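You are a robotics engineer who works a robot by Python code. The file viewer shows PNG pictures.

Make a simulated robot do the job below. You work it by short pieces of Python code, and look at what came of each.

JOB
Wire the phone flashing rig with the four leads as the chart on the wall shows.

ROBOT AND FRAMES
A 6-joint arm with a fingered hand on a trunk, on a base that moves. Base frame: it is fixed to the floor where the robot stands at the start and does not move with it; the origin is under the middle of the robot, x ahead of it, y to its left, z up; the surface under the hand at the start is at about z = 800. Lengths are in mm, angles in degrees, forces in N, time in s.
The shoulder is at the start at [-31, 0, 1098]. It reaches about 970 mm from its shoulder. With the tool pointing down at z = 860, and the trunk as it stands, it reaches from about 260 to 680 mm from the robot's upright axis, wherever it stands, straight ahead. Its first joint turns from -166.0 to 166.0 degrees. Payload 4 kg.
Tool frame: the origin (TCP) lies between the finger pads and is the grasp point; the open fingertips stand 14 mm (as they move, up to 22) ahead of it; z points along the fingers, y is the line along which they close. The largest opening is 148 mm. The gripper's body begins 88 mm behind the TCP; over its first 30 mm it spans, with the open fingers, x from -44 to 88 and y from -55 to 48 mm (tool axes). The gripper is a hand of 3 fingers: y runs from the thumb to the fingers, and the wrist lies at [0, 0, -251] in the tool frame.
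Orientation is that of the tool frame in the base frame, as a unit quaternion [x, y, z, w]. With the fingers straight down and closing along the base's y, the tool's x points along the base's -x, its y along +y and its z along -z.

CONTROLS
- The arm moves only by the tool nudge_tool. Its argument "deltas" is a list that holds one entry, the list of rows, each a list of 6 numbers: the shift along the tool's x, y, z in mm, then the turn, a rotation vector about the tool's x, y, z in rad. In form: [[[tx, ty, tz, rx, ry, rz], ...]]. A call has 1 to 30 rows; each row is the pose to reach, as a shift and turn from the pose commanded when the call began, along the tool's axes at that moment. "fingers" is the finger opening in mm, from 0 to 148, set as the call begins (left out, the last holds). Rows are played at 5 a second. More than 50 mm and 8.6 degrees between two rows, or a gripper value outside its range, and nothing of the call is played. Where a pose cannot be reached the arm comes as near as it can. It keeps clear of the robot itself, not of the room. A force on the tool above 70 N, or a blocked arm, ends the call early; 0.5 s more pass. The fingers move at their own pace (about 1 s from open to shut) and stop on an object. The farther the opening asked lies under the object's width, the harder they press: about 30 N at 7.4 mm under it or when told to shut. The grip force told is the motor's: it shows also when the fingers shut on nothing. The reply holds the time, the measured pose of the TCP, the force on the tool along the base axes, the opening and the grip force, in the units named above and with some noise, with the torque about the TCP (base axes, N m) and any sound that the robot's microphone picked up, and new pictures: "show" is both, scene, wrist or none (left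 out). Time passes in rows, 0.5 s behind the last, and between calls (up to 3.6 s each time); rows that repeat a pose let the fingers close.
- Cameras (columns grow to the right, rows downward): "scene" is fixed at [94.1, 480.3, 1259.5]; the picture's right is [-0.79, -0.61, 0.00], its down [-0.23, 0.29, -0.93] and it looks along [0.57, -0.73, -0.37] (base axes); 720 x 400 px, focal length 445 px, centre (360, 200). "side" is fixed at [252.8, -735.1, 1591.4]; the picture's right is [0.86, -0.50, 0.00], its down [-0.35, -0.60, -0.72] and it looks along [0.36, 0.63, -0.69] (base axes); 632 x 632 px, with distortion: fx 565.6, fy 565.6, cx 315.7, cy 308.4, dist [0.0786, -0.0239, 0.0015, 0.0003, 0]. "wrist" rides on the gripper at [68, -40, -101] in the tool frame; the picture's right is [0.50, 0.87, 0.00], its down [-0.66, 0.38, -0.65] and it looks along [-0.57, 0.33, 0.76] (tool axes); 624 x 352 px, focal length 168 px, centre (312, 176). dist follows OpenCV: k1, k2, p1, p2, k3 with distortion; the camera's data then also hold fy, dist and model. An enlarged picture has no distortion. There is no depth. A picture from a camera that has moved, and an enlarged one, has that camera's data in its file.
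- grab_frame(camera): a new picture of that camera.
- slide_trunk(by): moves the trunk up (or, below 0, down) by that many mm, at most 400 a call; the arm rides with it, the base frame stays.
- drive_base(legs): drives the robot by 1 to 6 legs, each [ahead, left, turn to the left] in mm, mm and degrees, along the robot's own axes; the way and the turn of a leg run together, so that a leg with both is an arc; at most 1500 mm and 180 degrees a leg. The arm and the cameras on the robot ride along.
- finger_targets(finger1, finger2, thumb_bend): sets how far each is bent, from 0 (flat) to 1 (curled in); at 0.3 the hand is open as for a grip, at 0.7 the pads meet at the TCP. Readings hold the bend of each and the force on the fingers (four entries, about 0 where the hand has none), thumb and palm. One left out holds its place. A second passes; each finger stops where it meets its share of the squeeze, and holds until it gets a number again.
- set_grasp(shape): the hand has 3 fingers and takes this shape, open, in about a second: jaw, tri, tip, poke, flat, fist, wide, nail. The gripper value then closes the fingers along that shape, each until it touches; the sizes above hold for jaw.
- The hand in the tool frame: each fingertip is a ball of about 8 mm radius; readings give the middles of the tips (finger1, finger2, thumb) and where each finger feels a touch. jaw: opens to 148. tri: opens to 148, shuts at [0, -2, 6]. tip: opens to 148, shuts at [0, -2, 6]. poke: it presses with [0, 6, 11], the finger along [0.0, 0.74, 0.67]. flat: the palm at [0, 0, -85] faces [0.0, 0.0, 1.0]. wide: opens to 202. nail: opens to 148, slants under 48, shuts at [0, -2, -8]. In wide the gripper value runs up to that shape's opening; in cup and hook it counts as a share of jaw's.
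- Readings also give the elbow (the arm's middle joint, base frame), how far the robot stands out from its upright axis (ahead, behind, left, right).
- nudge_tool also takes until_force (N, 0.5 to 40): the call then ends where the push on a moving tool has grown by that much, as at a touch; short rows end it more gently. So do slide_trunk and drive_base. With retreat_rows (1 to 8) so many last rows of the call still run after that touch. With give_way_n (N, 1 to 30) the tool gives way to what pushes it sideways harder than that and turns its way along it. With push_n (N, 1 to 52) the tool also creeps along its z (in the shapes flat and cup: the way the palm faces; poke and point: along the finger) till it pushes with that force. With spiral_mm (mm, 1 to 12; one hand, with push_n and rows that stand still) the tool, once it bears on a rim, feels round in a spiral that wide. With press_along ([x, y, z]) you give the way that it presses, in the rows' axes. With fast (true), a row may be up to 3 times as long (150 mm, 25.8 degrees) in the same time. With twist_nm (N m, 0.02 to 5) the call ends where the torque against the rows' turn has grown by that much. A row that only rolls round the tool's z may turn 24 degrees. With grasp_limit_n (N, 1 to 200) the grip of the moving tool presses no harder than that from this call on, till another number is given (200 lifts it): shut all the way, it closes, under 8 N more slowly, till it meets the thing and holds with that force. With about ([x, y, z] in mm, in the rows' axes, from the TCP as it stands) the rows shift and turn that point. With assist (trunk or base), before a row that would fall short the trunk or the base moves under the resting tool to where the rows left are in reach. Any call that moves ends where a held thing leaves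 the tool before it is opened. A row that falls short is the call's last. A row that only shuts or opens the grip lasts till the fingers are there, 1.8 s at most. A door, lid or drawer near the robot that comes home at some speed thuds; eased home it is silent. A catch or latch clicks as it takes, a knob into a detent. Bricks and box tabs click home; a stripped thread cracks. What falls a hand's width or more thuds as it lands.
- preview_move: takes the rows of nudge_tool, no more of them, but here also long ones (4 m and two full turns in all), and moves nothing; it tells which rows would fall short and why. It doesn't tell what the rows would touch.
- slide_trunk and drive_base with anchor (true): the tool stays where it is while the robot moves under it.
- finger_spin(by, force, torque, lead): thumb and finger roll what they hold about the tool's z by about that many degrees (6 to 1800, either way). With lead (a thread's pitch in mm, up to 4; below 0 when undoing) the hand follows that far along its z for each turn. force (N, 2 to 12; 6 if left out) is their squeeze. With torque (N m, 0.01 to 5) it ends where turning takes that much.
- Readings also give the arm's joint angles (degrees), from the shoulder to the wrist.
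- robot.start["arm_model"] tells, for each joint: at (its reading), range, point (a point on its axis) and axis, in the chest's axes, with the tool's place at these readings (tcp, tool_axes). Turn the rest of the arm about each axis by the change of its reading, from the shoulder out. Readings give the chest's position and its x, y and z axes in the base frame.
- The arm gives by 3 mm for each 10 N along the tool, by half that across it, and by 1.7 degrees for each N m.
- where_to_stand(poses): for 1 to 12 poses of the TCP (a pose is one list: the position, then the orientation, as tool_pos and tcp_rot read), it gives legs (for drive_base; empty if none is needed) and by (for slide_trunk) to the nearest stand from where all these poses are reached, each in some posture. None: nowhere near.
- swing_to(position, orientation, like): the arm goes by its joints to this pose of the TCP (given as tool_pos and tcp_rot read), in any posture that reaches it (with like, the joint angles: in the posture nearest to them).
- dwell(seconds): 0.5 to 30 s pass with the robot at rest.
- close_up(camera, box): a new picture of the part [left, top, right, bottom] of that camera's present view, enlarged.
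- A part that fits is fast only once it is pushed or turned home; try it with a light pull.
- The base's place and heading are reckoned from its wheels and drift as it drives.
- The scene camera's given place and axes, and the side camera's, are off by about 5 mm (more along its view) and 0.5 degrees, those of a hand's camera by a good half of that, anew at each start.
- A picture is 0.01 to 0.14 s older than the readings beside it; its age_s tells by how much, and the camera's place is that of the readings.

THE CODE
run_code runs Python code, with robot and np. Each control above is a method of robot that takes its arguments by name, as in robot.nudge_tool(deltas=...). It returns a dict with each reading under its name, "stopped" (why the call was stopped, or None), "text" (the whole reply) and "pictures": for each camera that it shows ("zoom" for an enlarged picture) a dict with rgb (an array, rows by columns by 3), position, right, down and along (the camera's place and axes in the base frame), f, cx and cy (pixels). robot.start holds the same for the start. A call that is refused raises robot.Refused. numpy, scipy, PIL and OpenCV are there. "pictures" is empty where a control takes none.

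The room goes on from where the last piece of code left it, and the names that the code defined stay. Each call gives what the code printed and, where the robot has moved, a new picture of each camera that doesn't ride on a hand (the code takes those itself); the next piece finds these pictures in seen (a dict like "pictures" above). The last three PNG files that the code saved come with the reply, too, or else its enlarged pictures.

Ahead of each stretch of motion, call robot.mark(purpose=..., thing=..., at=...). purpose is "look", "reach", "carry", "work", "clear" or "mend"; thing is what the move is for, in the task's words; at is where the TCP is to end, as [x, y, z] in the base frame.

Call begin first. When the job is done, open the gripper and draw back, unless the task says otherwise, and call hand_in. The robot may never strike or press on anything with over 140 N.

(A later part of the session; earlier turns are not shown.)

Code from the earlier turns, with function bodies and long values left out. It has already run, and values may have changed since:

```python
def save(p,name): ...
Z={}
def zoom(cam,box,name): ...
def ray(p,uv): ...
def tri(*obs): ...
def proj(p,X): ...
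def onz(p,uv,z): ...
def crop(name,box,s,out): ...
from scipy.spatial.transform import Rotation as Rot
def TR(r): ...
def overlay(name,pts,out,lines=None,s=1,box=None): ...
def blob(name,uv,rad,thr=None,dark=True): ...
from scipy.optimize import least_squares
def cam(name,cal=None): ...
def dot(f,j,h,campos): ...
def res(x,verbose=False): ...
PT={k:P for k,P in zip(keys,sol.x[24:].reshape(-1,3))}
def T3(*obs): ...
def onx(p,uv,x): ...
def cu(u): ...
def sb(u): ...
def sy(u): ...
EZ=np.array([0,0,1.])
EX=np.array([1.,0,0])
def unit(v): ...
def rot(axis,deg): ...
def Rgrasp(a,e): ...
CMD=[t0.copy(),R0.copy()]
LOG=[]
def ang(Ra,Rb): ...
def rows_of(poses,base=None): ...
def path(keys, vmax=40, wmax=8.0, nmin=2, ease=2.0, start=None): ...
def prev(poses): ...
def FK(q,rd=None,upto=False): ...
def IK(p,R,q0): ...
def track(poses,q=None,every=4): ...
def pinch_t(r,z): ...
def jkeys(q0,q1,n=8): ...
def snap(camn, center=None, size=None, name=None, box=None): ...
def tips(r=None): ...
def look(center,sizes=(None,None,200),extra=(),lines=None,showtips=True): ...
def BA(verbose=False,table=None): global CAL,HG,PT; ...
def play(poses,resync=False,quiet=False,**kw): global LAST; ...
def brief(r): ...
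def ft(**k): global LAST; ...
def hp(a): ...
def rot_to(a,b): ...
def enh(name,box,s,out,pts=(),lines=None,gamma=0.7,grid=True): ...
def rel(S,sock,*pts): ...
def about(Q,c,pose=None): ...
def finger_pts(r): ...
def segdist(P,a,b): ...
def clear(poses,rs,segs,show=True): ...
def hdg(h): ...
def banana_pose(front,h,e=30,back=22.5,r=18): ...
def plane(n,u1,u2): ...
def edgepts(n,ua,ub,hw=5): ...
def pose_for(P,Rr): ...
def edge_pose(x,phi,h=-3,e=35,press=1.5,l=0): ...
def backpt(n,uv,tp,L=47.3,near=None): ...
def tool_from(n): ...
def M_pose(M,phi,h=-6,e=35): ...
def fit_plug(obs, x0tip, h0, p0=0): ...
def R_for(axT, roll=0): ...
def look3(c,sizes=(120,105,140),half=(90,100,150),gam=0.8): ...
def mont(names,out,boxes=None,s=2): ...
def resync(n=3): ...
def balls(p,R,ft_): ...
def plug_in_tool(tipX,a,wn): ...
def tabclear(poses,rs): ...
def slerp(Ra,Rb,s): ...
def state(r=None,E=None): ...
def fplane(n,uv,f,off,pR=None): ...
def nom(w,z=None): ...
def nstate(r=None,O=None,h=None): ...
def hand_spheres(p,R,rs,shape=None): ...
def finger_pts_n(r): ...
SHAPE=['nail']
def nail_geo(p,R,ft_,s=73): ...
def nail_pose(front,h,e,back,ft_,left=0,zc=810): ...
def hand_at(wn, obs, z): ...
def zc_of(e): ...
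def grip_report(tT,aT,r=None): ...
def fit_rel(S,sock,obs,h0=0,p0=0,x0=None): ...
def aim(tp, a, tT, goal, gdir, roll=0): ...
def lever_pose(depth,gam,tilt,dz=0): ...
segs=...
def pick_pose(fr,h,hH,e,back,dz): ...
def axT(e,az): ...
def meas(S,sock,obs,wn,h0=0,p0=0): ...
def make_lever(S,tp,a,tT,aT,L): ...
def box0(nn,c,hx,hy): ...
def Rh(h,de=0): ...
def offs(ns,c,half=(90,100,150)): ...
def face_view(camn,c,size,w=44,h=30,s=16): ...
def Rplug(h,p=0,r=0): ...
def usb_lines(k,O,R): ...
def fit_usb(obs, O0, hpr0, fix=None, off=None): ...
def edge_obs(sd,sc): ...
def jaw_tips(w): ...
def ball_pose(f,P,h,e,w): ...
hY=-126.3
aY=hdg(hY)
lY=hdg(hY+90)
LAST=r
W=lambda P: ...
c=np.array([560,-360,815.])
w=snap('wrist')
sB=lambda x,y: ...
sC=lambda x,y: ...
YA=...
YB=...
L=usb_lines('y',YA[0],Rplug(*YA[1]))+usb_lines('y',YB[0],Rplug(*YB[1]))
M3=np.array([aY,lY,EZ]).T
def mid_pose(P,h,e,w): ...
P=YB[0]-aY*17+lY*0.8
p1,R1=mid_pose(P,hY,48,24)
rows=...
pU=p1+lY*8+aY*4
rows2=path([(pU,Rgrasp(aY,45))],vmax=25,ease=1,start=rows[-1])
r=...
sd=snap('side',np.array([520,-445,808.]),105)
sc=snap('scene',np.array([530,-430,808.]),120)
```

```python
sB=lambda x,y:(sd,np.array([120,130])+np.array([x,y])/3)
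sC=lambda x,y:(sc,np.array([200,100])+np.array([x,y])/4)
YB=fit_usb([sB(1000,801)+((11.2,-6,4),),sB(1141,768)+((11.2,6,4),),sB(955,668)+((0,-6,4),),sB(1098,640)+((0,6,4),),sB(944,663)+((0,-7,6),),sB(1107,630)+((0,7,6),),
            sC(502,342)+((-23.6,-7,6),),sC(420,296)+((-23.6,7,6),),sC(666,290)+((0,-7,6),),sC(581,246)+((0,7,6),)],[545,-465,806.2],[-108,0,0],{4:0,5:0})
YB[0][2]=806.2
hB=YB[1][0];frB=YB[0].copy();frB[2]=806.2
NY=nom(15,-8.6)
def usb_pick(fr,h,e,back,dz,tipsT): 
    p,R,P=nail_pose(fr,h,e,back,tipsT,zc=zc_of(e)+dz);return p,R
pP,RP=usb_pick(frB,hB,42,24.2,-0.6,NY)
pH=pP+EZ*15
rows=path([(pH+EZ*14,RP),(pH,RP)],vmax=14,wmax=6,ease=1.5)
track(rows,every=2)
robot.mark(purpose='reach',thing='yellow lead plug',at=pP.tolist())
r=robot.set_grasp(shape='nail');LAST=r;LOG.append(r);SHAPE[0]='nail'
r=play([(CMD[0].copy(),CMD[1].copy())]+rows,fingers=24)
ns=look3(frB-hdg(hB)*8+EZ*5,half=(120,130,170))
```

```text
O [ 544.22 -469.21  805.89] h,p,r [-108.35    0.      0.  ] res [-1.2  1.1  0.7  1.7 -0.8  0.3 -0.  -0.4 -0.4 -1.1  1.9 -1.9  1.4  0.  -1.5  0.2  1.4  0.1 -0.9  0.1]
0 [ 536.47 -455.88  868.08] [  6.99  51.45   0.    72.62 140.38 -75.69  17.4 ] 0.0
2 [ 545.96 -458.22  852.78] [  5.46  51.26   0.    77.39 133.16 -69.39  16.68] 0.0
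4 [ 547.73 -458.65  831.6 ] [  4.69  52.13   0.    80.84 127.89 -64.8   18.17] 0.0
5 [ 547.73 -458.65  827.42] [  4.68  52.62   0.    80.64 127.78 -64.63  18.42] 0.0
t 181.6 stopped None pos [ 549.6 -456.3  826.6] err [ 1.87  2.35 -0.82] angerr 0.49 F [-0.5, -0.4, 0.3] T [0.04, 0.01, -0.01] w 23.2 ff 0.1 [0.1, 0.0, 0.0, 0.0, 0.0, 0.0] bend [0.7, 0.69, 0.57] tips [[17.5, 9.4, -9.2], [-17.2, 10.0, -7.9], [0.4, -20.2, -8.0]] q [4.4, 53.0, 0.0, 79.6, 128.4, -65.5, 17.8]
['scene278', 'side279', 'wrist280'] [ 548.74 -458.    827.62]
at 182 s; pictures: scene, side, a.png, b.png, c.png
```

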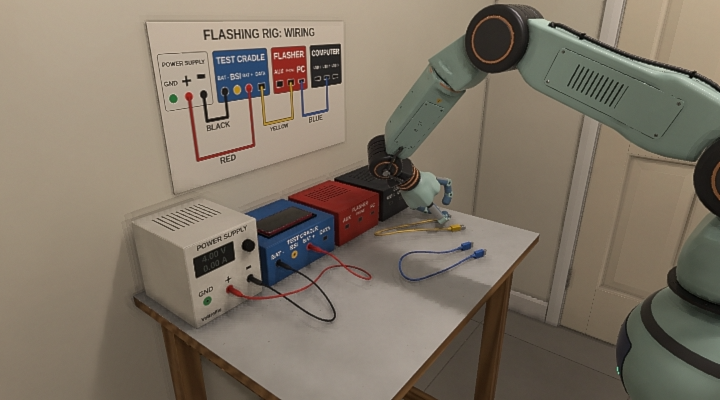

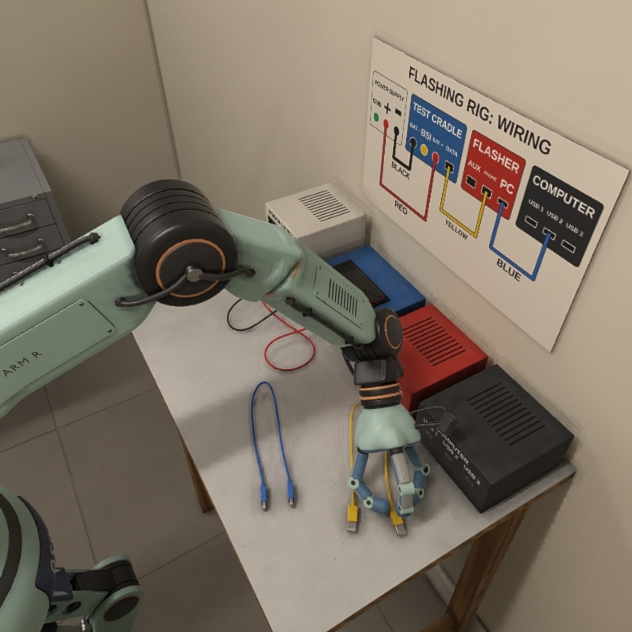

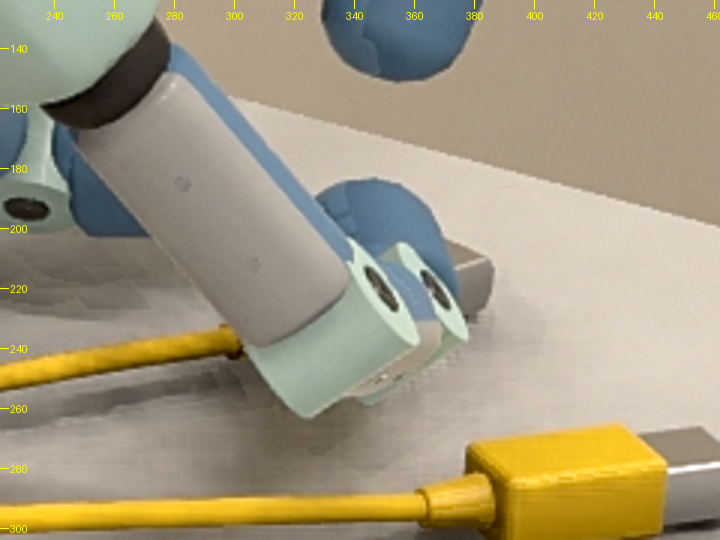

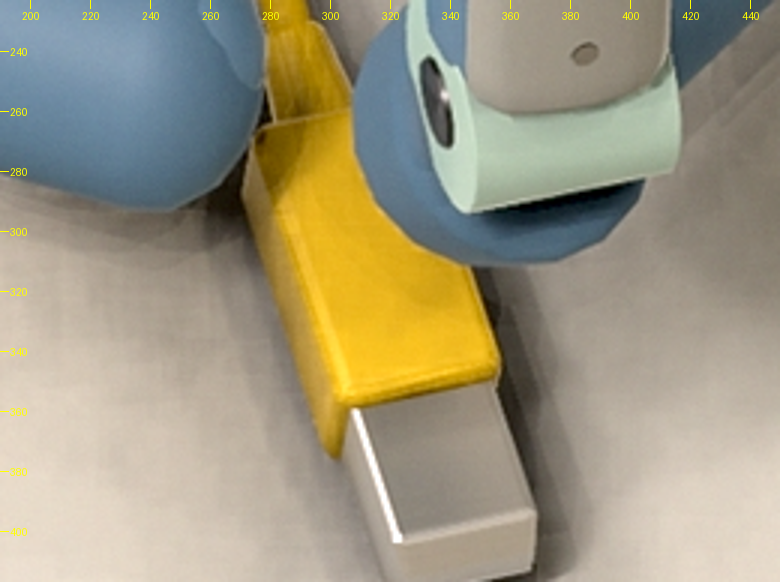

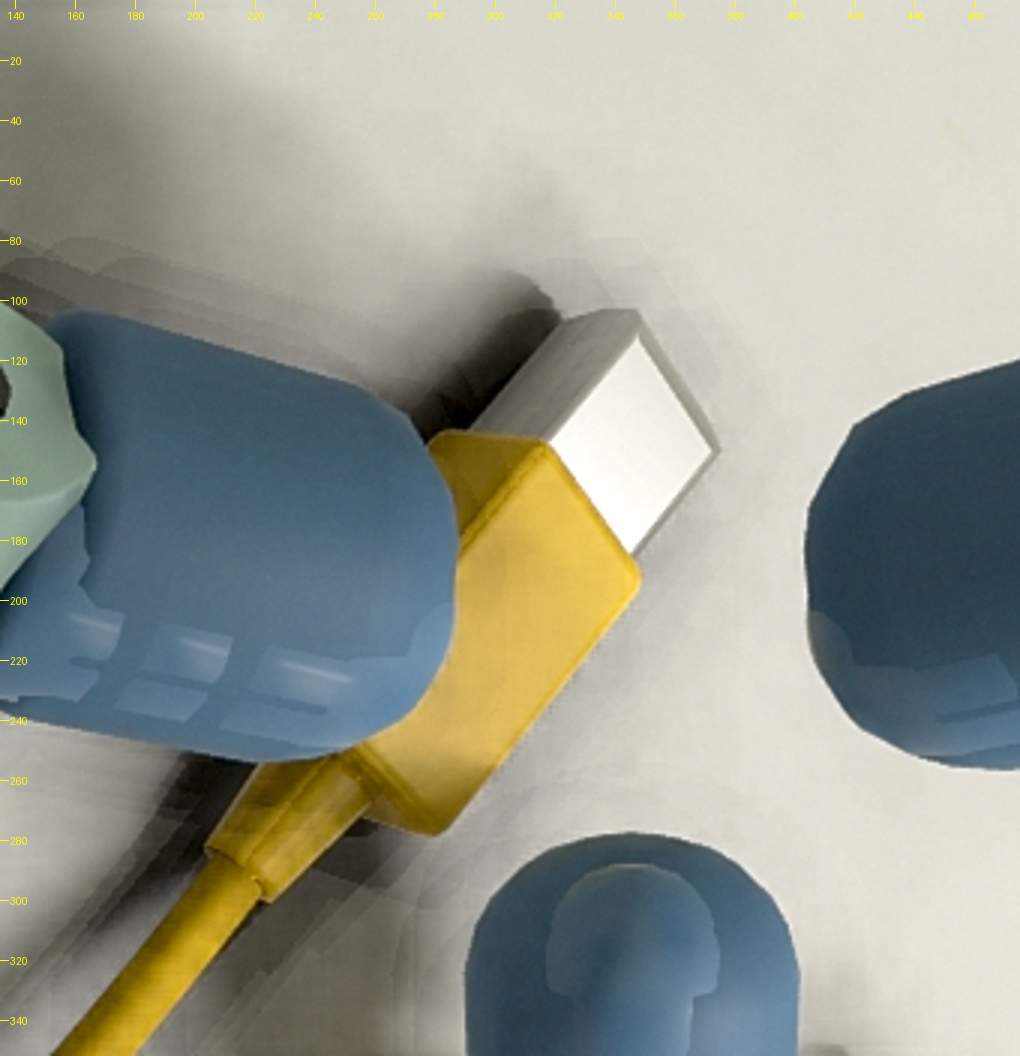

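```python
c=frB-hdg(hB)*8+EZ*5
A_,B_,C_=offs(ns,c,half=(120,130,170))
RB=Rplug(hB);W=lambda P:frB+RB@np.array(P,float)
obsw=[(C_(639,330)[1],W((11.2,6,4))),(C_(721,450)[1],W((11.2,-6,4))),(C_(546,440)[1],W((0,7,5.7))),(C_(644,577)[1],W((0,-7,5.7))),(C_(441,840)[1],W((-23.6,-7,5.7)))]
M3=np.array([hdg(hB),hdg(hB+90),EZ]).T
for z in (826.5,828): print((hand_at(ns[2],obsw,z)-CMD[0])@M3)
g=nail_geo(CMD[0],CMD[1],LAST['fingertips'])
pts=[np.r_[x['ball'],8] for x in g]+[x['joint'] for x in g]
sc=snap('scene',c+EZ*20,120);sd=snap('side',c+EZ*20,105)
overlay(cam(sc),pts,'a.png',s=3,box=(200,60,520,320),lines=usb_lines('y',frB,RB));overlay(cam(sd),pts,'b.png',s=3,box=(100,160,500,480),lines=usb_lines('y',frB,RB))
```

```text
[[ 0.09  1.83 -0.92]
 [-0.09  0.84 -0.92]
 [ 0.06  1.77 -0.92]
 [ 0.09  0.18 -0.92]
 [-1.06  0.53 -0.92]]
[[-0.84  2.73  0.58]
 [-1.02  1.89  0.58]
 [-0.73  2.66  0.58]
 [-0.71  1.25  0.58]
 [-1.55  1.6   0.58]]
at 182 s; pictures: a.png, b.png
```

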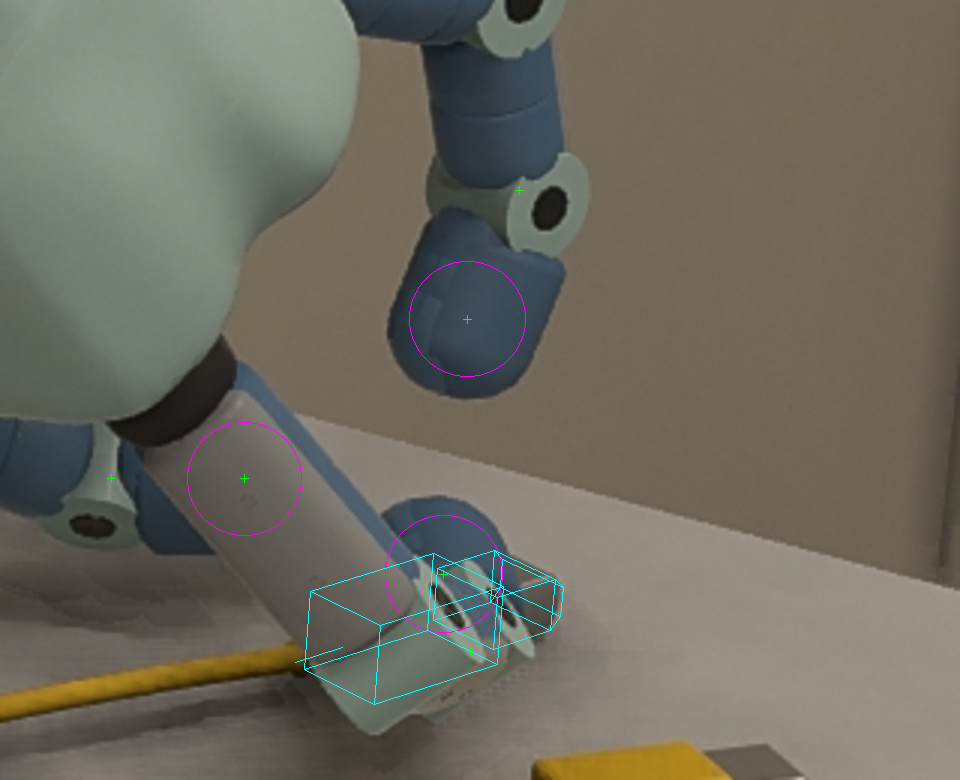

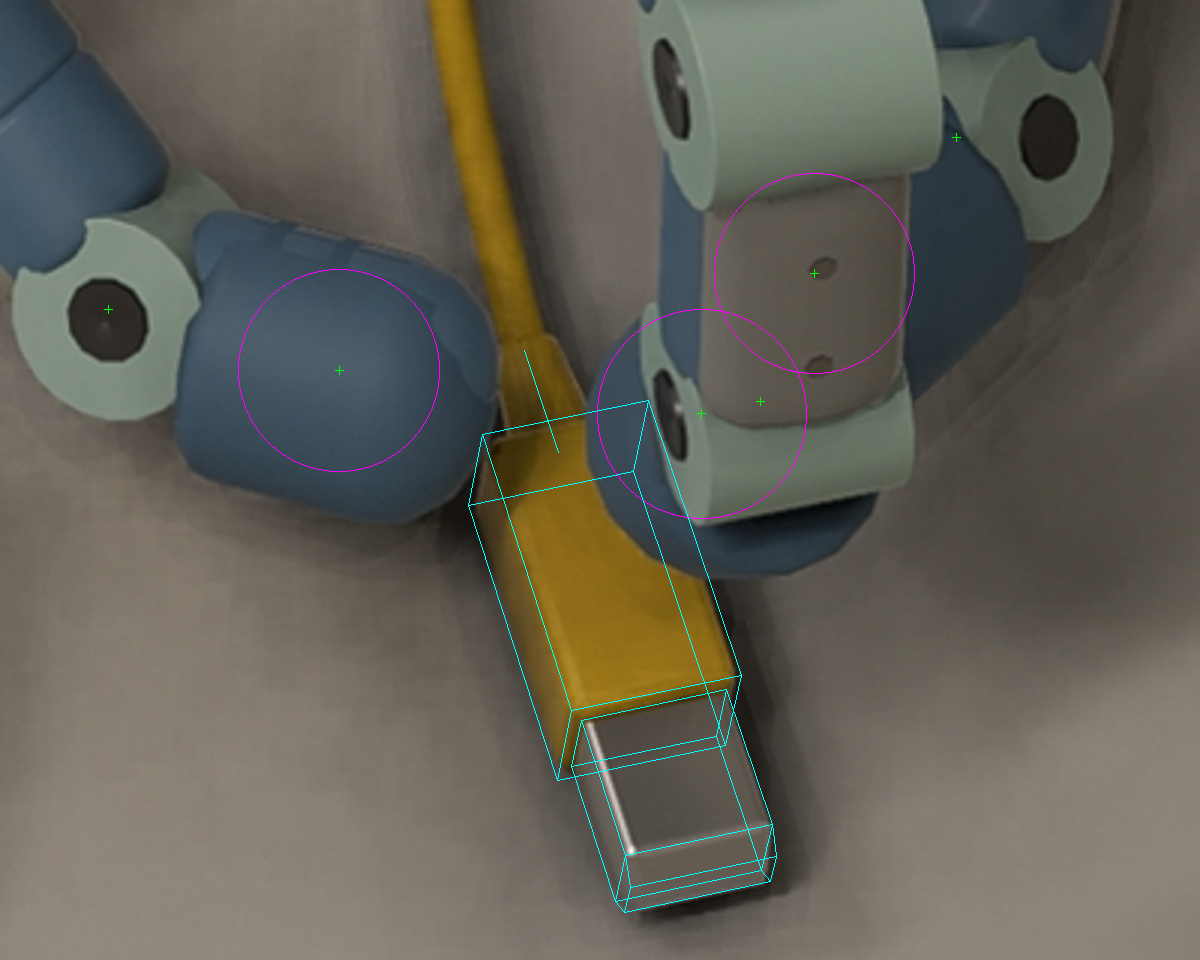

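```python
CMD[0]=CMD[0]+hdg(hB+90)*1.9-hdg(hB)*0.3
pP,RP=usb_pick(frB,hB,42,23.8,-0.3,NY)
c0=CMD[0].copy();d=pP-c0
rows=[(c0+np.r_[d[:2]*min(1,s*2),d[2]*s],RP) for s in (0.3,0.6,0.82,0.94,1,1)]
r=play(rows,until_force=9)
nstate(O=frB,h=hB)
def nst(O,h):
    r=dict(LAST);r['tool_pos']=CMD[0];r['tcp_rot']=Rot.from_matrix(CMD[1]).as_quat();nstate(r,O,h)
nst(frB,hB)
```

```text
t 183.1 stopped None pos [ 546.3 -457.7  814.5] err [-1.3   1.33  1.78] angerr 0.29 F [2.4, 0.2, 5.2] T [0.07, -0.21, -0.04] w 23.1 ff 0.1 [0.0, 0.6, 0.0, 0.1, 5.1, 0.1] bend [0.7, 0.69, 0.57] tips [[17.5, 9.4, -9.2], [-17.2, 10.0, -7.9], [0.3, -18.9, -8.1]] q [4.5, 54.1, 0.0, 79.9, 127.8, -64.2, 19.3]
  extra {'touch': [None, [-40.9, 16.9, -8.9], [-6.8, -44.7, -9.5]]}
0 ball [-3.9, -1.1, 37.7] corner [-3.6, 3.9, 25.4] touch None touch-ball None
1 ball [-25.7, -21.2, 11.8] corner [-19.2, -11.0, 6.2] touch [-36.4, -36.6, 0.2] touch-ball [-10.7 -15.4 -11.6]
2 ball [-25.2, 17.2, 12.5] corner [-18.8, 7.0, 6.9] touch [-37.4, 33.8, -0.2] touch-ball [-12.2  16.6 -12.7]
0 ball [-3.1, 0.6, 36.0] corner [-2.8, 5.6, 23.7] touch None touch-ball None
1 ball [-24.7, -19.6, 10.0] corner [-18.3, -9.4, 4.4] touch [-35.4, -35.1, -1.6] touch-ball [-10.7 -15.5 -11.6]
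2 ball [-24.4, 18.8, 10.7] corner [-18.0, 8.6, 5.1] touch [-36.7, 35.3, -2.1] touch-ball [-12.3  16.5 -12.8]
at 183 s; pictures: scene, side
```

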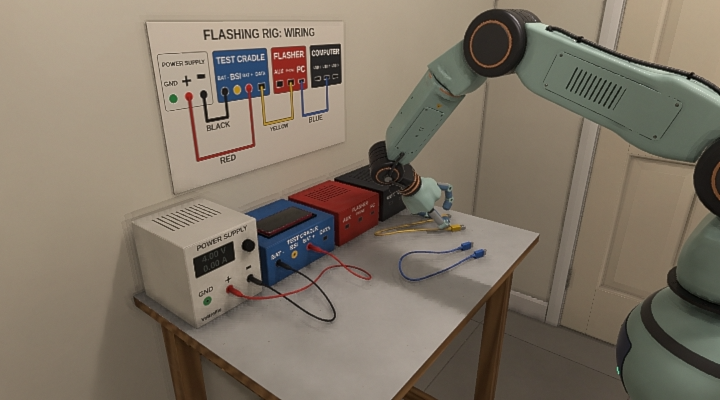

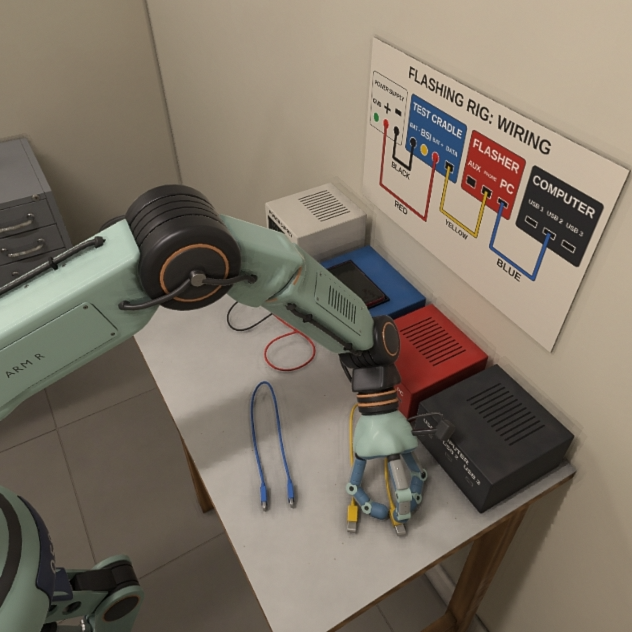

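```python
r=play([(pP,RP)]*4,fingers=9,grasp_limit_n=10)
nst(frB,hB)
ns=look3(frB-hdg(hB)*8+EZ*3,half=(120,130,170))
```

```text
t 184.4 stopped None pos [ 546.3 -457.1  811.7] err [-1.3   1.93 -1.02] angerr 0.21 F [0.6, 0.3, 1.5] T [0.04, -0.06, -0.02] w 12.8 ff 10.2 [0.1, 8.4, 0.0, 0.0, 10.2, 0.0] bend [0.77, 0.72, 0.6] tips [[4.9, 3.2, -14.1], [-9.6, 10.0, -9.3], [-0.4, -14.3, -8.0]] q [4.5, 54.3, 0.0, 79.8, 127.8, -64.4, 19.2]
  extra {'mean force': [0.86, -0.36, 3.28], 'touch': [None, [-8.0, 3.9, -2.2], [-4.5, -9.6, -3.3]]}
0 ball [-16.1, -0.3, 28.8] corner [-15.8, 4.7, 16.5] touch None touch-ball None
1 ball [-21.4, -15.8, 15.8] corner [-15.0, -5.6, 10.3] touch [-15.7, -7.4, 10.3] touch-ball [ 5.7  8.4 -5.5]
2 ball [-23.2, 14.5, 11.9] corner [-16.8, 4.3, 6.3] touch [-19.0, 6.1, 8.3] touch-ball [ 4.2 -8.4 -3.6]
['scene283', 'side284', 'wrist285'] [ 545.26 -457.31  812.49]
at 184 s; pictures: scene, side, a.png, b.png, c.png
```

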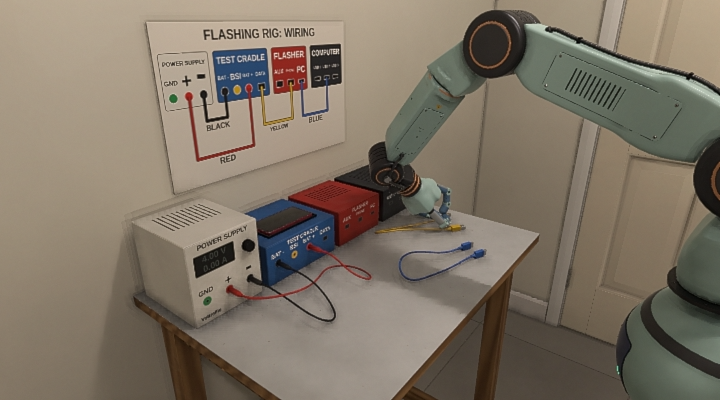

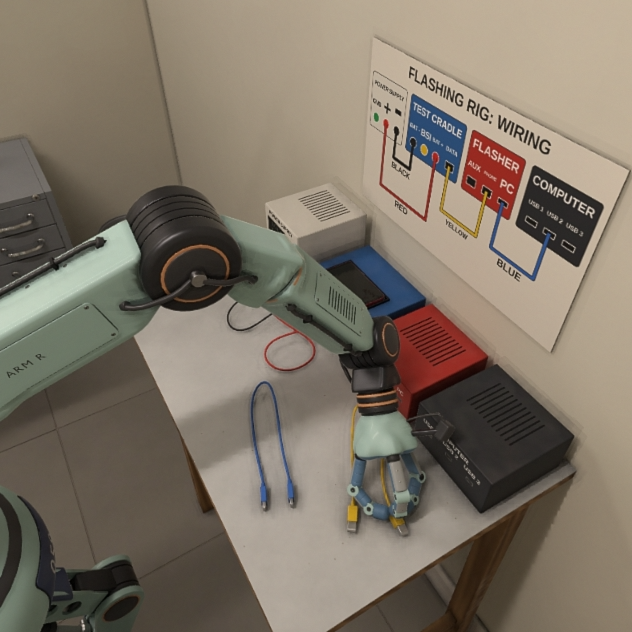

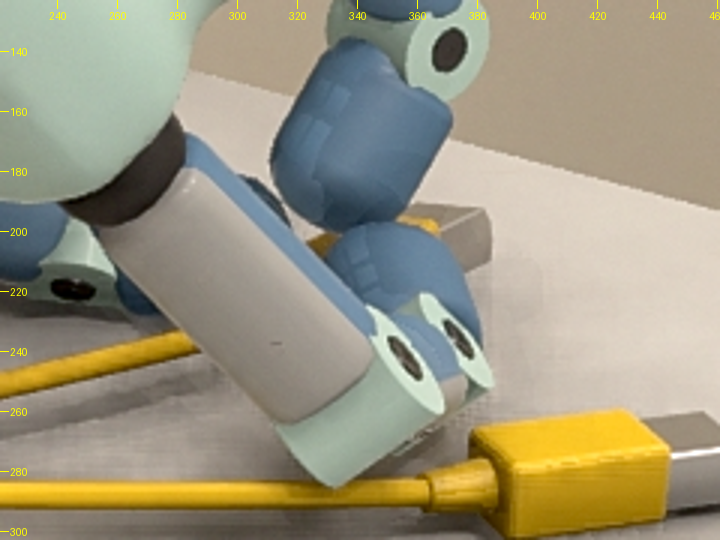

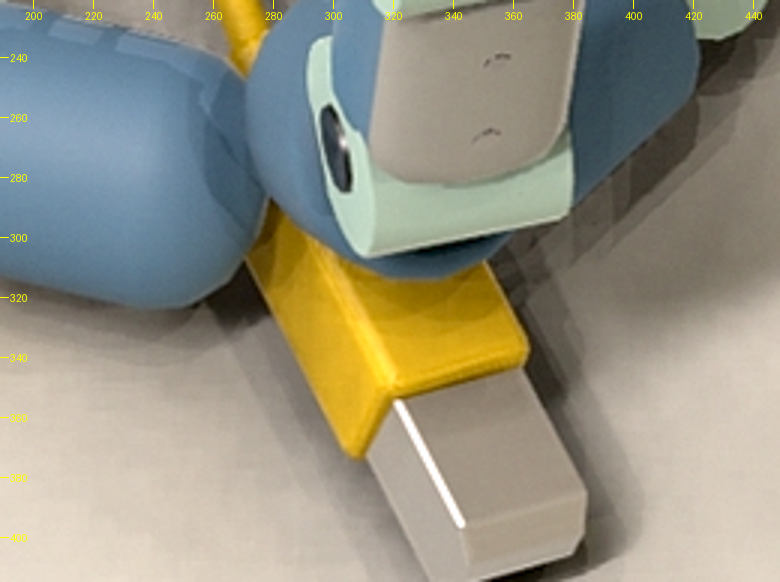

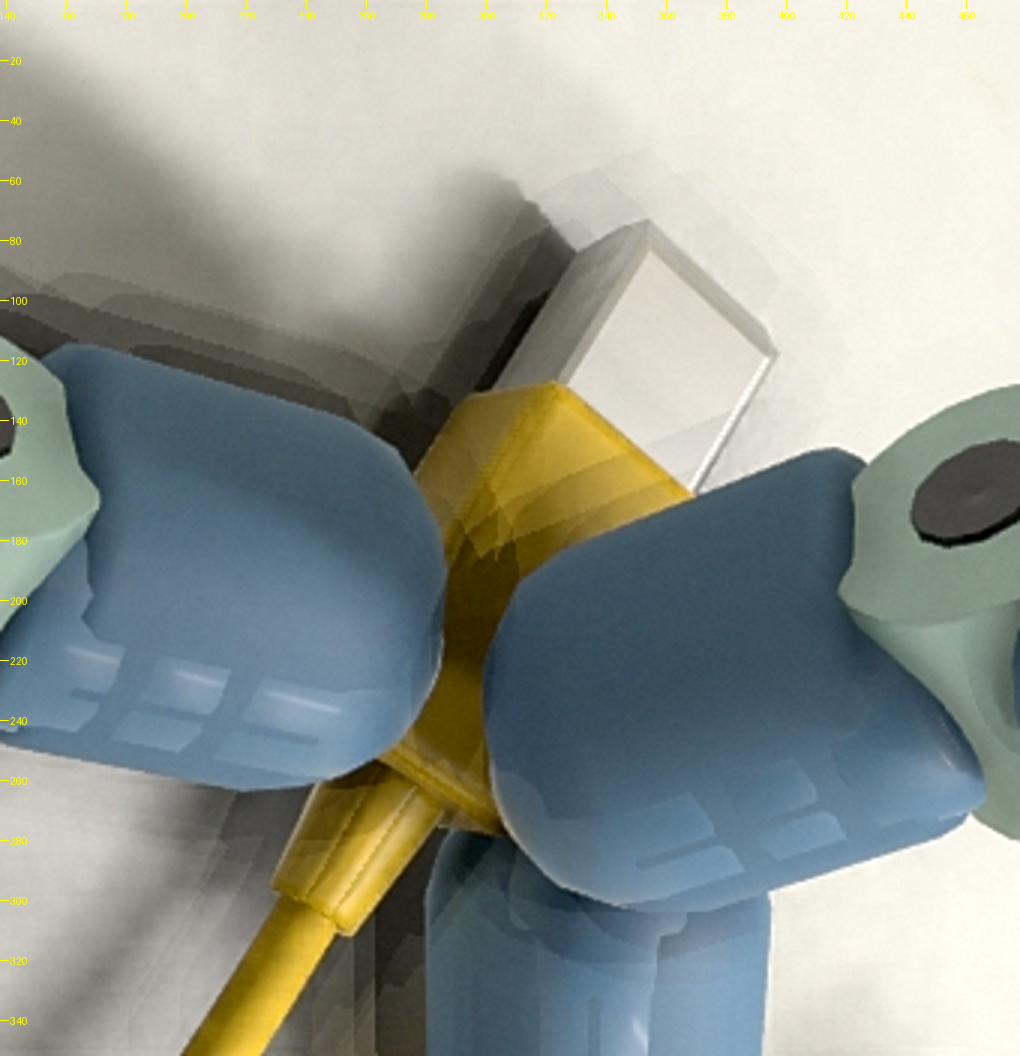

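```python
def fit_held(obs,wn,O0,hpr0,sock=None,prior=1.5):
    # obs: (picture, uv, plug point); sock: (picture, uv, world point). The hand's true place is fitted too.
    p,R=tool_from(wn);cw=cam(wn);sock=sock or []
    off={}
    for n in set(s[0] for s in sock):
        if n!=wn: off[n]=np.mean([proj(cam(n),X)-np.array(uv) for m,uv,X in sock if m==n],0)
    cams={n:cam(n) for n in set(o[0] for o in obs)}
    def f(x):
        Rp=Rplug(*x[3:6]);c=dict(cw);c['position']=cw['position']+x[6:9];cs=dict(cams);cs[wn]=c
        e=[(proj(cs[n],x[:3]+Rp@np.array(P,float))-np.array(uv)-off.get(n,0))/(1.5 if n==wn else 1) for n,uv,P in obs]
        e+=[(proj(c,X)-np.array(uv))/1.0 for n,uv,X in sock if n==wn]
        return np.concatenate(e+[(p+x[6:9]-CMD[0])/prior*0.7])
    s=least_squares(f,np.r_[O0,hpr0,0,0,0].astype(float));x=s.x;Rp=Rplug(*x[3:6]);pt=p+x[6:9]
    print('O',x[:3],'h,p,r',x[3:6],'hand',pt,'vs CMD',pt-CMD[0],'\nres',np.round(s.fun,1))
    OT,RT=CMD[1].T@(x[:3]-pt),CMD[1].T@Rp
    print('in tool O',OT,'axis',RT[:,0],'off z %.1f'%np.degrees(np.arccos(RT[2,0])))
    return x[:3],x[3:6],OT,RT,pt
def grip_usb(OT,RT,r=None):
    r=r or LAST;f=lambda X:np.round(RT.T@(X-OT),1)
    for i,g in enumerate(nail_geo(np.zeros(3),np.eye(3),r['fingertips'])):
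        c=(r.get('touch') or [None]*3)[i]
        print(i,'ball',f(g['ball']),'joint',f(g['joint']),'c1',f(g['c1']),'c2',f(g['c2']),'touch',None if c is None else f(np.array(c)))
A_,B_,C_=offs(ns,frB-hdg(hB)*8+EZ*3,half=(120,130,170))
obs=[C_(649,243)+((11.2,6,4),),C_(778,353)+((11.2,-6,4),),C_(567,384)+((0,6,4),),C_(697,492)+((0,-6,4),),C_(557,380)+((0,7,5.7),),C_(470,393)+((0,7,-5.7),),C_(578,252)+((11.2,6,-4),),C_(313,908)+((-32.6,0,0),),
     B_(462,527)+((11.2,-6,4),),B_(586,490)+((11.2,6,4),),B_(396,398)+((0,-6,4),),B_(522,366)+((0,6,4),),B_(353,462)+((0,-7,-5.7),),B_(390,392)+((0,-7,5.7),),B_(530,352)+((0,7,5.7),),A_(489,210)+((11.2,-6,4),)]
O,hpr,OT,RT,pt=fit_held(obs,ns[2],frB,[hB+9,0,-15])
grip_usb(OT,RT)
def pose_for(O,Rp,OT,RT): R=Rp@RT.T;return np.array(O,float)-R@OT,R
S=np.array(PT['DATA'],float)
pG,RG=pose_for(S+np.array([-13-15,0,0]),Rplug(0,0,0),OT,RT)
print(pG,hp(RG[:,2]))
segs2=segs+[([636,101.6,842.8],[660,101.6,842.8],5.5),([628,-93.4,842.7],[660,-93.4,842.7],5.5),([628,-93.4,842],[570,-95,832],2)]
for d in (-15,0,5,9,13):
    clear([pose_for(S+np.array([-13+d,0,0]),Rplug(0,0,0),OT,RT)],[6,14,14],segs2[-2:])
```

```text
O [ 544.73 -471.27  808.62] h,p,r [-99.02   0.43 -12.92] hand [ 548.18 -457.63  814.84] vs CMD [0.58 1.4  2.12] 
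res [-0.1 -1.8  1.   1.2 -2.3  0.4 -0.1  3.   0.5 -1.6 -0.9 -0.9  0.3  0.2  1.6 -0.3 -0.9  0.3  1.1  0.3 -1.   0.4  0.  -0.9 -2.2  2.  -0.5 -0.5  3.1 -1.1 -1.  -0.3  0.3  0.7  1. ]
in tool O [ 4.64  1.49 14.59] axis [0.66 0.19 0.73] off z 43.3
0 ball [-19.2  -3.3  22.5] joint [-11.1  -8.5  39.1] c1 [-19.8  -5.4   9.4] c2 [-18.2   4.2  11.6] touch None
1 ball [-27.  -14.4   6.7] joint [-39.8 -27.4   0.7] c1 [-19.1  -4.4   3.2] c2 [-14.1 -11.5   8.1] touch [-20.1  -6.    2.9]
2 ball [-23.9  15.9   9.5] joint [-31.5  33.5  10.5] c1 [-12.7   8.8   8.7] c2 [-19.3   6.3   1.6] touch [-21.2   7.9   4. ]
[ 617.52 -141.4   849.14] [  2.62 -43.2 ]
[ 617.52 -141.4   849.14] [17.7   9.28 24.14 29.76]
[ 632.52 -141.4   849.14] [ 6.73  7.71  9.14 29.76]
[ 637.52 -141.4   849.14] [ 4.29  7.24  4.14 29.76]
[ 641.52 -141.4   849.14] [ 3.09  6.88  0.14 29.76]
[ 645.52 -141.4   849.14] [ 2.7   6.63 -3.86 29.76]
at 184 s; pictures: none, as the robot has not moved
```

```python
c0,Rc=CMD[0].copy(),CMD[1].copy()
lift=[(c0+EZ*d,Rc) for d in (4,10,18)]
h0=hpr[0]
def Rcar(h,s,pitch=0): return Rplug(h,pitch,hpr[2]*(1-s))@RT.T
pG,RG=pose_for(S+np.array([-13-13,0,1]),Rplug(0,2,0),OT,RT)
keys=[(c0+np.array([0,12,48]),Rcar(-92,0.1)),(np.array([555,-350,888.]),Rcar(-58,0.4)),(np.array([570,-235,885.]),Rcar(-22,0.8)),(np.array([592,-158,866.]),Rcar(-3,1,2)),(pG,RG)]
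rows=path(keys,vmax=30,wmax=7.5,start=lift[-1])
print(len(rows));track(rows,every=3)
clear(rows[-5:],[6,14,14],segs2[-2:])
robot.mark(purpose='carry',thing='yellow lead plug to cradle DATA',at=pG.tolist())
r=play(lift+rows)
ns=look3(S-EX*18)
```

```text
17
0 [ 547.6  -457.03  837.72] [  4.48  50.75   0.    82.61 126.98 -63.81  18.23] 0.0
3 [ 549.21 -414.56  877.49] [ -0.06  38.77   0.   100.73 112.99 -52.25  22.24] 0.0
6 [ 555.28 -347.03  888.  ] [ -5.87  31.88   0.   114.76  91.8  -43.13  32.46] 0.0
9 [ 562.89 -279.92  886.81] [ -8.75  28.3    0.   124.15  63.73 -36.38  46.93] 0.0
12 [ 576.12 -202.91  880.48] [-10.68  28.55   0.   127.63  33.4  -34.87  62.33] 0.0
15 [ 613.3  -143.68  853.08] [-11.23  35.24   0.   121.03  13.95 -34.38  70.4 ] 0.0
16 [ 619.3  -141.4   849.65] [-11.13  36.1    0.   119.74  13.21 -33.9   70.54] 0.0
[ 576.12 -202.91  880.48] [87.52 71.21 80.62 61.42]
[ 583.49 -175.73  873.25] [65.66 51.05 68.44 53.51]
[ 596.46 -153.29  862.97] [43.77 28.79 48.73 42.65]
[ 613.3  -143.68  853.08] [23.13 13.63 29.45 32.76]
[ 619.3  -141.4   849.65] [16.3   9.03 23.38 29.33]
t 188.9 stopped None pos [ 619.  -139.5  848.5] err [-0.3   1.9  -1.15] angerr 0.67 F [0.4, 0.4, 1.0] T [0.03, -0.02, 0.01] w 13.1 ff 4.6 [0.0, 5.0, 0.0, 0.0, 5.0, 0.1] bend [0.74, 0.71, 0.59] tips [[9.2, 5.4, -10.6], [-13.3, 8.7, -8.2], [0.2, -14.9, -7.9]] q [-11.7, 36.1, 0.0, 119.4, 14.9, -33.3, 69.4]
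  extra {'touch': [None, [-11.4, 1.9, -2.1], [-4.1, -9.1, -2.2]]}
['scene286', 'side287', 'wrist288'] [ 619.6  -142.23  847.75]
at 189 s; pictures: scene, side, a.png, b.png, c.png
```

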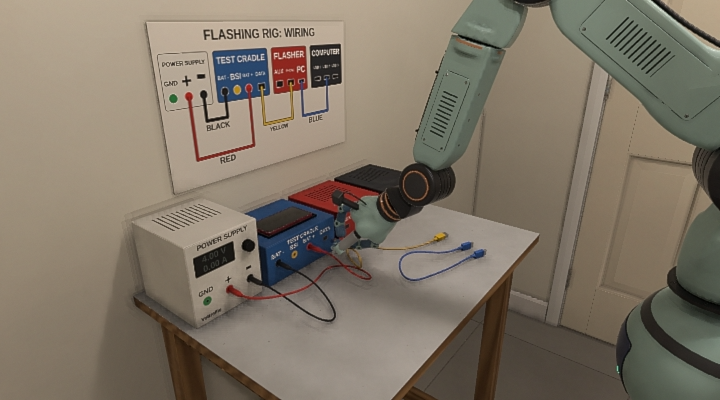

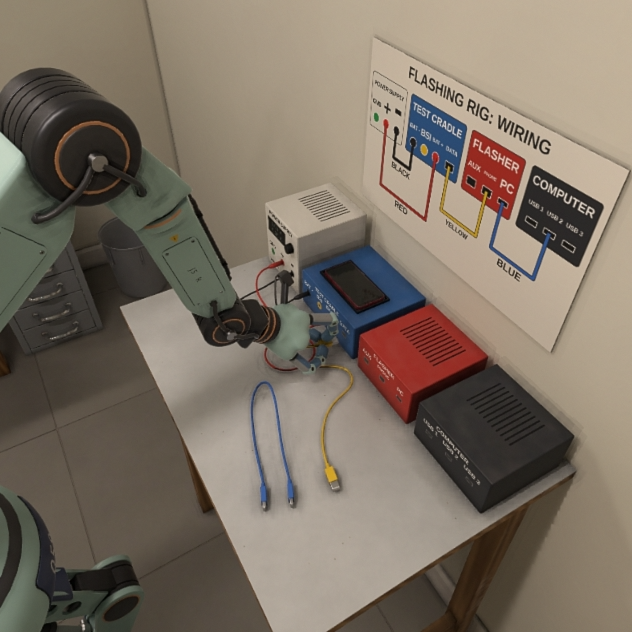

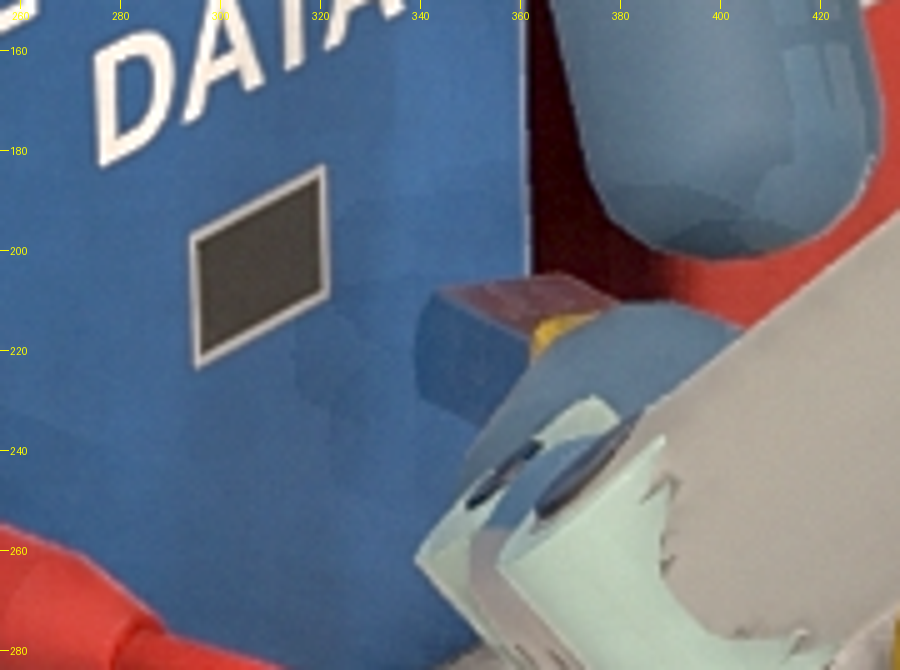

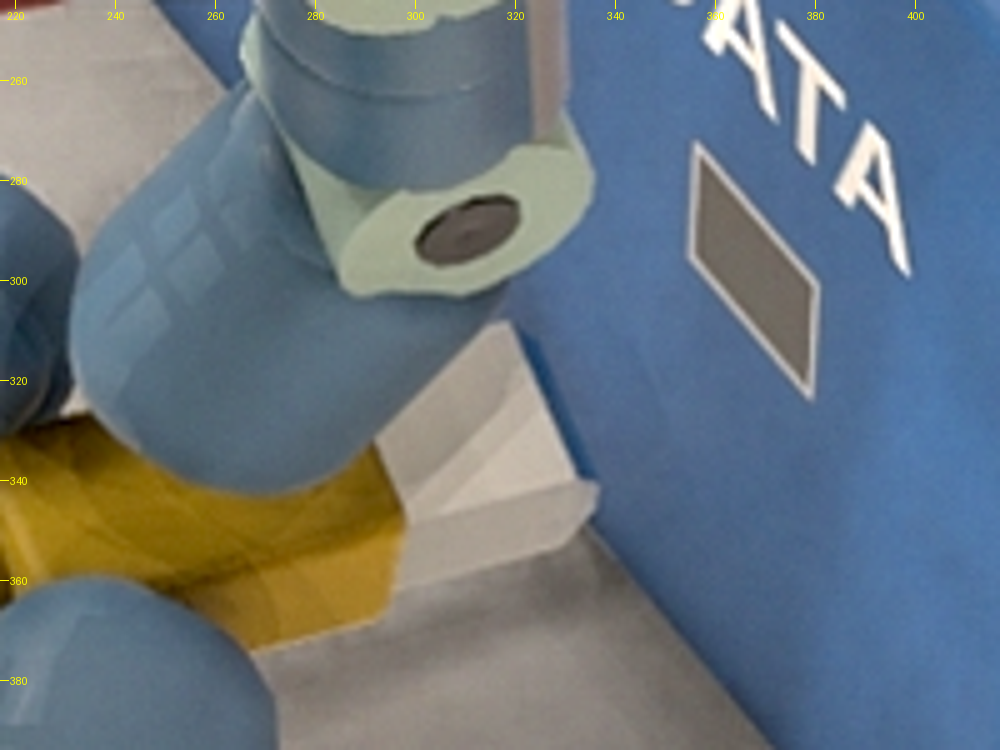

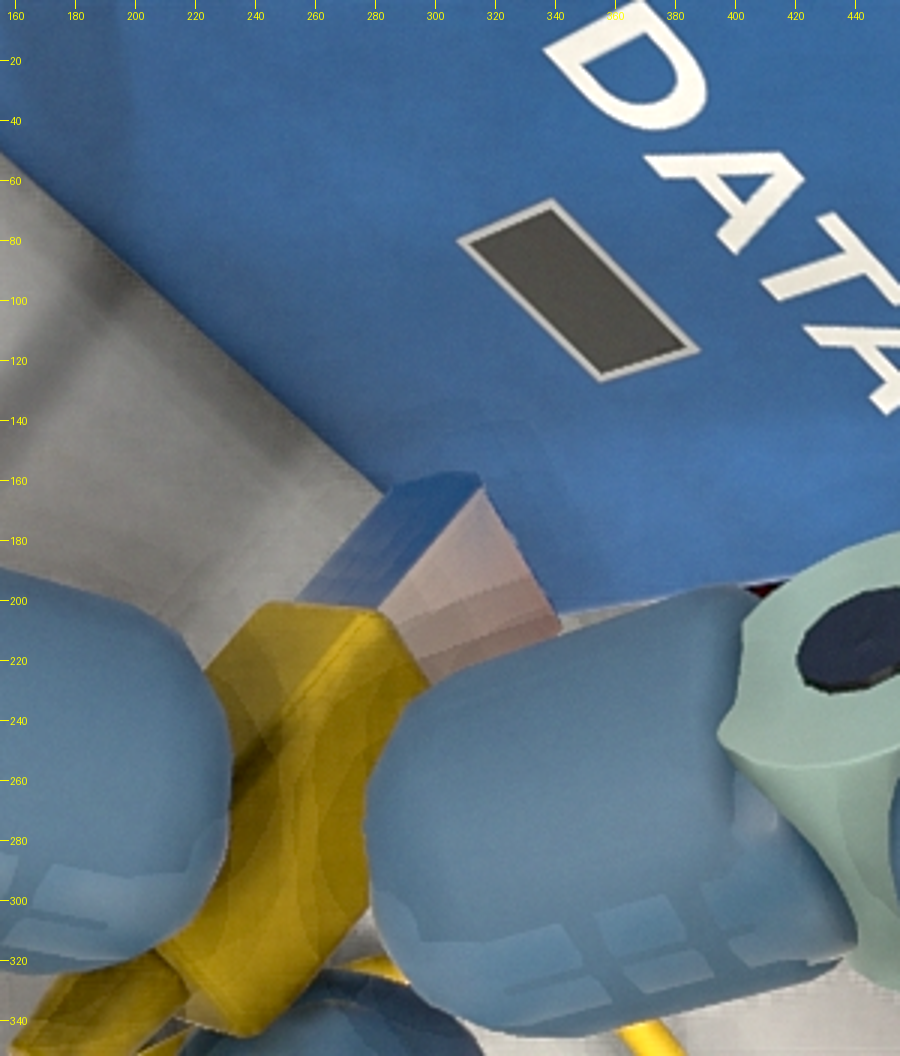

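```python
A_,B_,C_=offs(ns,S-EX*18)
def sockpts(S,k):
    w,h=(7.35,5.35) if k=='y' else (7.4,3.65)
    return [S+np.array([0,w,h]),S+np.array([0,-w,h]),S+np.array([0,-w,-h]),S+np.array([0,w,-h])]
SP=sockpts(S,'y')
def sk(F,uvs): return [F(*uv)+(X,) for uv,X in zip(uvs,SP) if uv is not None]
sock=sk(A_,[(190,234),(326,164),(330,298),(196,370)])+sk(B_,[(695,140),(819,286),(812,401),(688,260)])+sk(C_,[(553,198),(701,351),(601,382),(456,240)])
obs=[A_(440,290)+((11.2,6,4),),A_(562,273)+((11.2,-6,4),),
     B_(508,322)+((11.2,6,4),),B_(580,478)+((11.2,-6,4),),B_(407,515)+((0,-6,4),),B_(565,548)+((11.2,-6,-4),),B_(394,592)+((0,-6,-4),),B_(387,619)+((0,-7,-5.7),),
     C_(484,488)+((11.2,6,4),),C_(563,630)+((11.2,-6,4),),C_(378,611)+((0,6,4),),C_(390,488)+((11.2,6,-4),),C_(372,610)+((0,7,5.7),),C_(267,600)+((0,7,-5.7),),C_(252,1040)+((-23.6,-7,5.7),)]
O,hpr,OT,RT,pt=fit_held(obs,ns[2],S-EX*26,[0,0,5],sock)
print('tip rel',O+Rplug(*hpr)[:,0]*13-S);grip_usb(OT,RT)
def show_fit(ns,c,O,hpr,pt,k,half=(90,100,150),sock=None):
    L=usb_lines(k,O,Rplug(*hpr))
    for n,o,h,camn in zip(ns,'abc',half,('scene','side','wrist')):
        hv=int(h*(0.75 if camn!='wrist' else 1.2));u=proj(cam(n),c);H,W=Z[n]['rgb'].shape[:2]
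        box=(int(max(u[0]-h,0)),int(max(u[1]-hv,0)),int(min(u[0]+h,W)),int(min(u[1]+hv,H)))
        d=tool_from(n)[0]-pt if camn=='wrist' else 0
        enh(n,box,5 if h<=100 else 3,o+'.png',gamma=0.8,lines=[(a+d,b+d) for a,b in L])
show_fit(ns,S-EX*18,O,hpr,pt,'y')
```

```text
O [ 630.34 -143.04  841.54] h,p,r [-10.88   0.29  11.02] hand [ 617.14 -142.    850.38] vs CMD [-2.16 -0.61  0.73] 
res [-1.1 -0.2  1.1 -1.1 -0.5 -0.7 -1.   0.2 -1.3  2.  -0.5  0.4 -0.9  0.9  1.1  1.1 -1.1 -0.4  0.9  0.4 -1.8 -0.3  1.3 -0.5  1.7 -2.5 -0.5 -2.1  1.2  2.  -1.   0.3  0.9  1.1  0.1  1.  -1.1  0.2 -1.
 -0.3  0.3]
in tool O [ 1.6   2.02 15.72] axis [0.58 0.37 0.73] off z 43.2
tip rel [-16.37  -4.28  -1.09]
0 ball [-12.3  -0.4  26.6] joint [-3.8 -0.8 43.8] c1 [-12.1  -5.   14.1] c2 [-12.4   5.   14.4] touch None
1 ball [-25.  -16.6   8.4] joint [-35.  -32.7   5. ] c1 [-19.1  -6.    3.1] c2 [-13.  -11.    9.2] touch [-20.5  -7.1   3.7]
2 ball [-25.8  15.2   9.2] joint [-36.6  30.9   6.9] c1 [-13.5  10.3   9.7] c2 [-19.3   5.4   3.2] touch [-20.4   6.    4.8]
at 189 s; pictures: a.png, b.png, c.png
```

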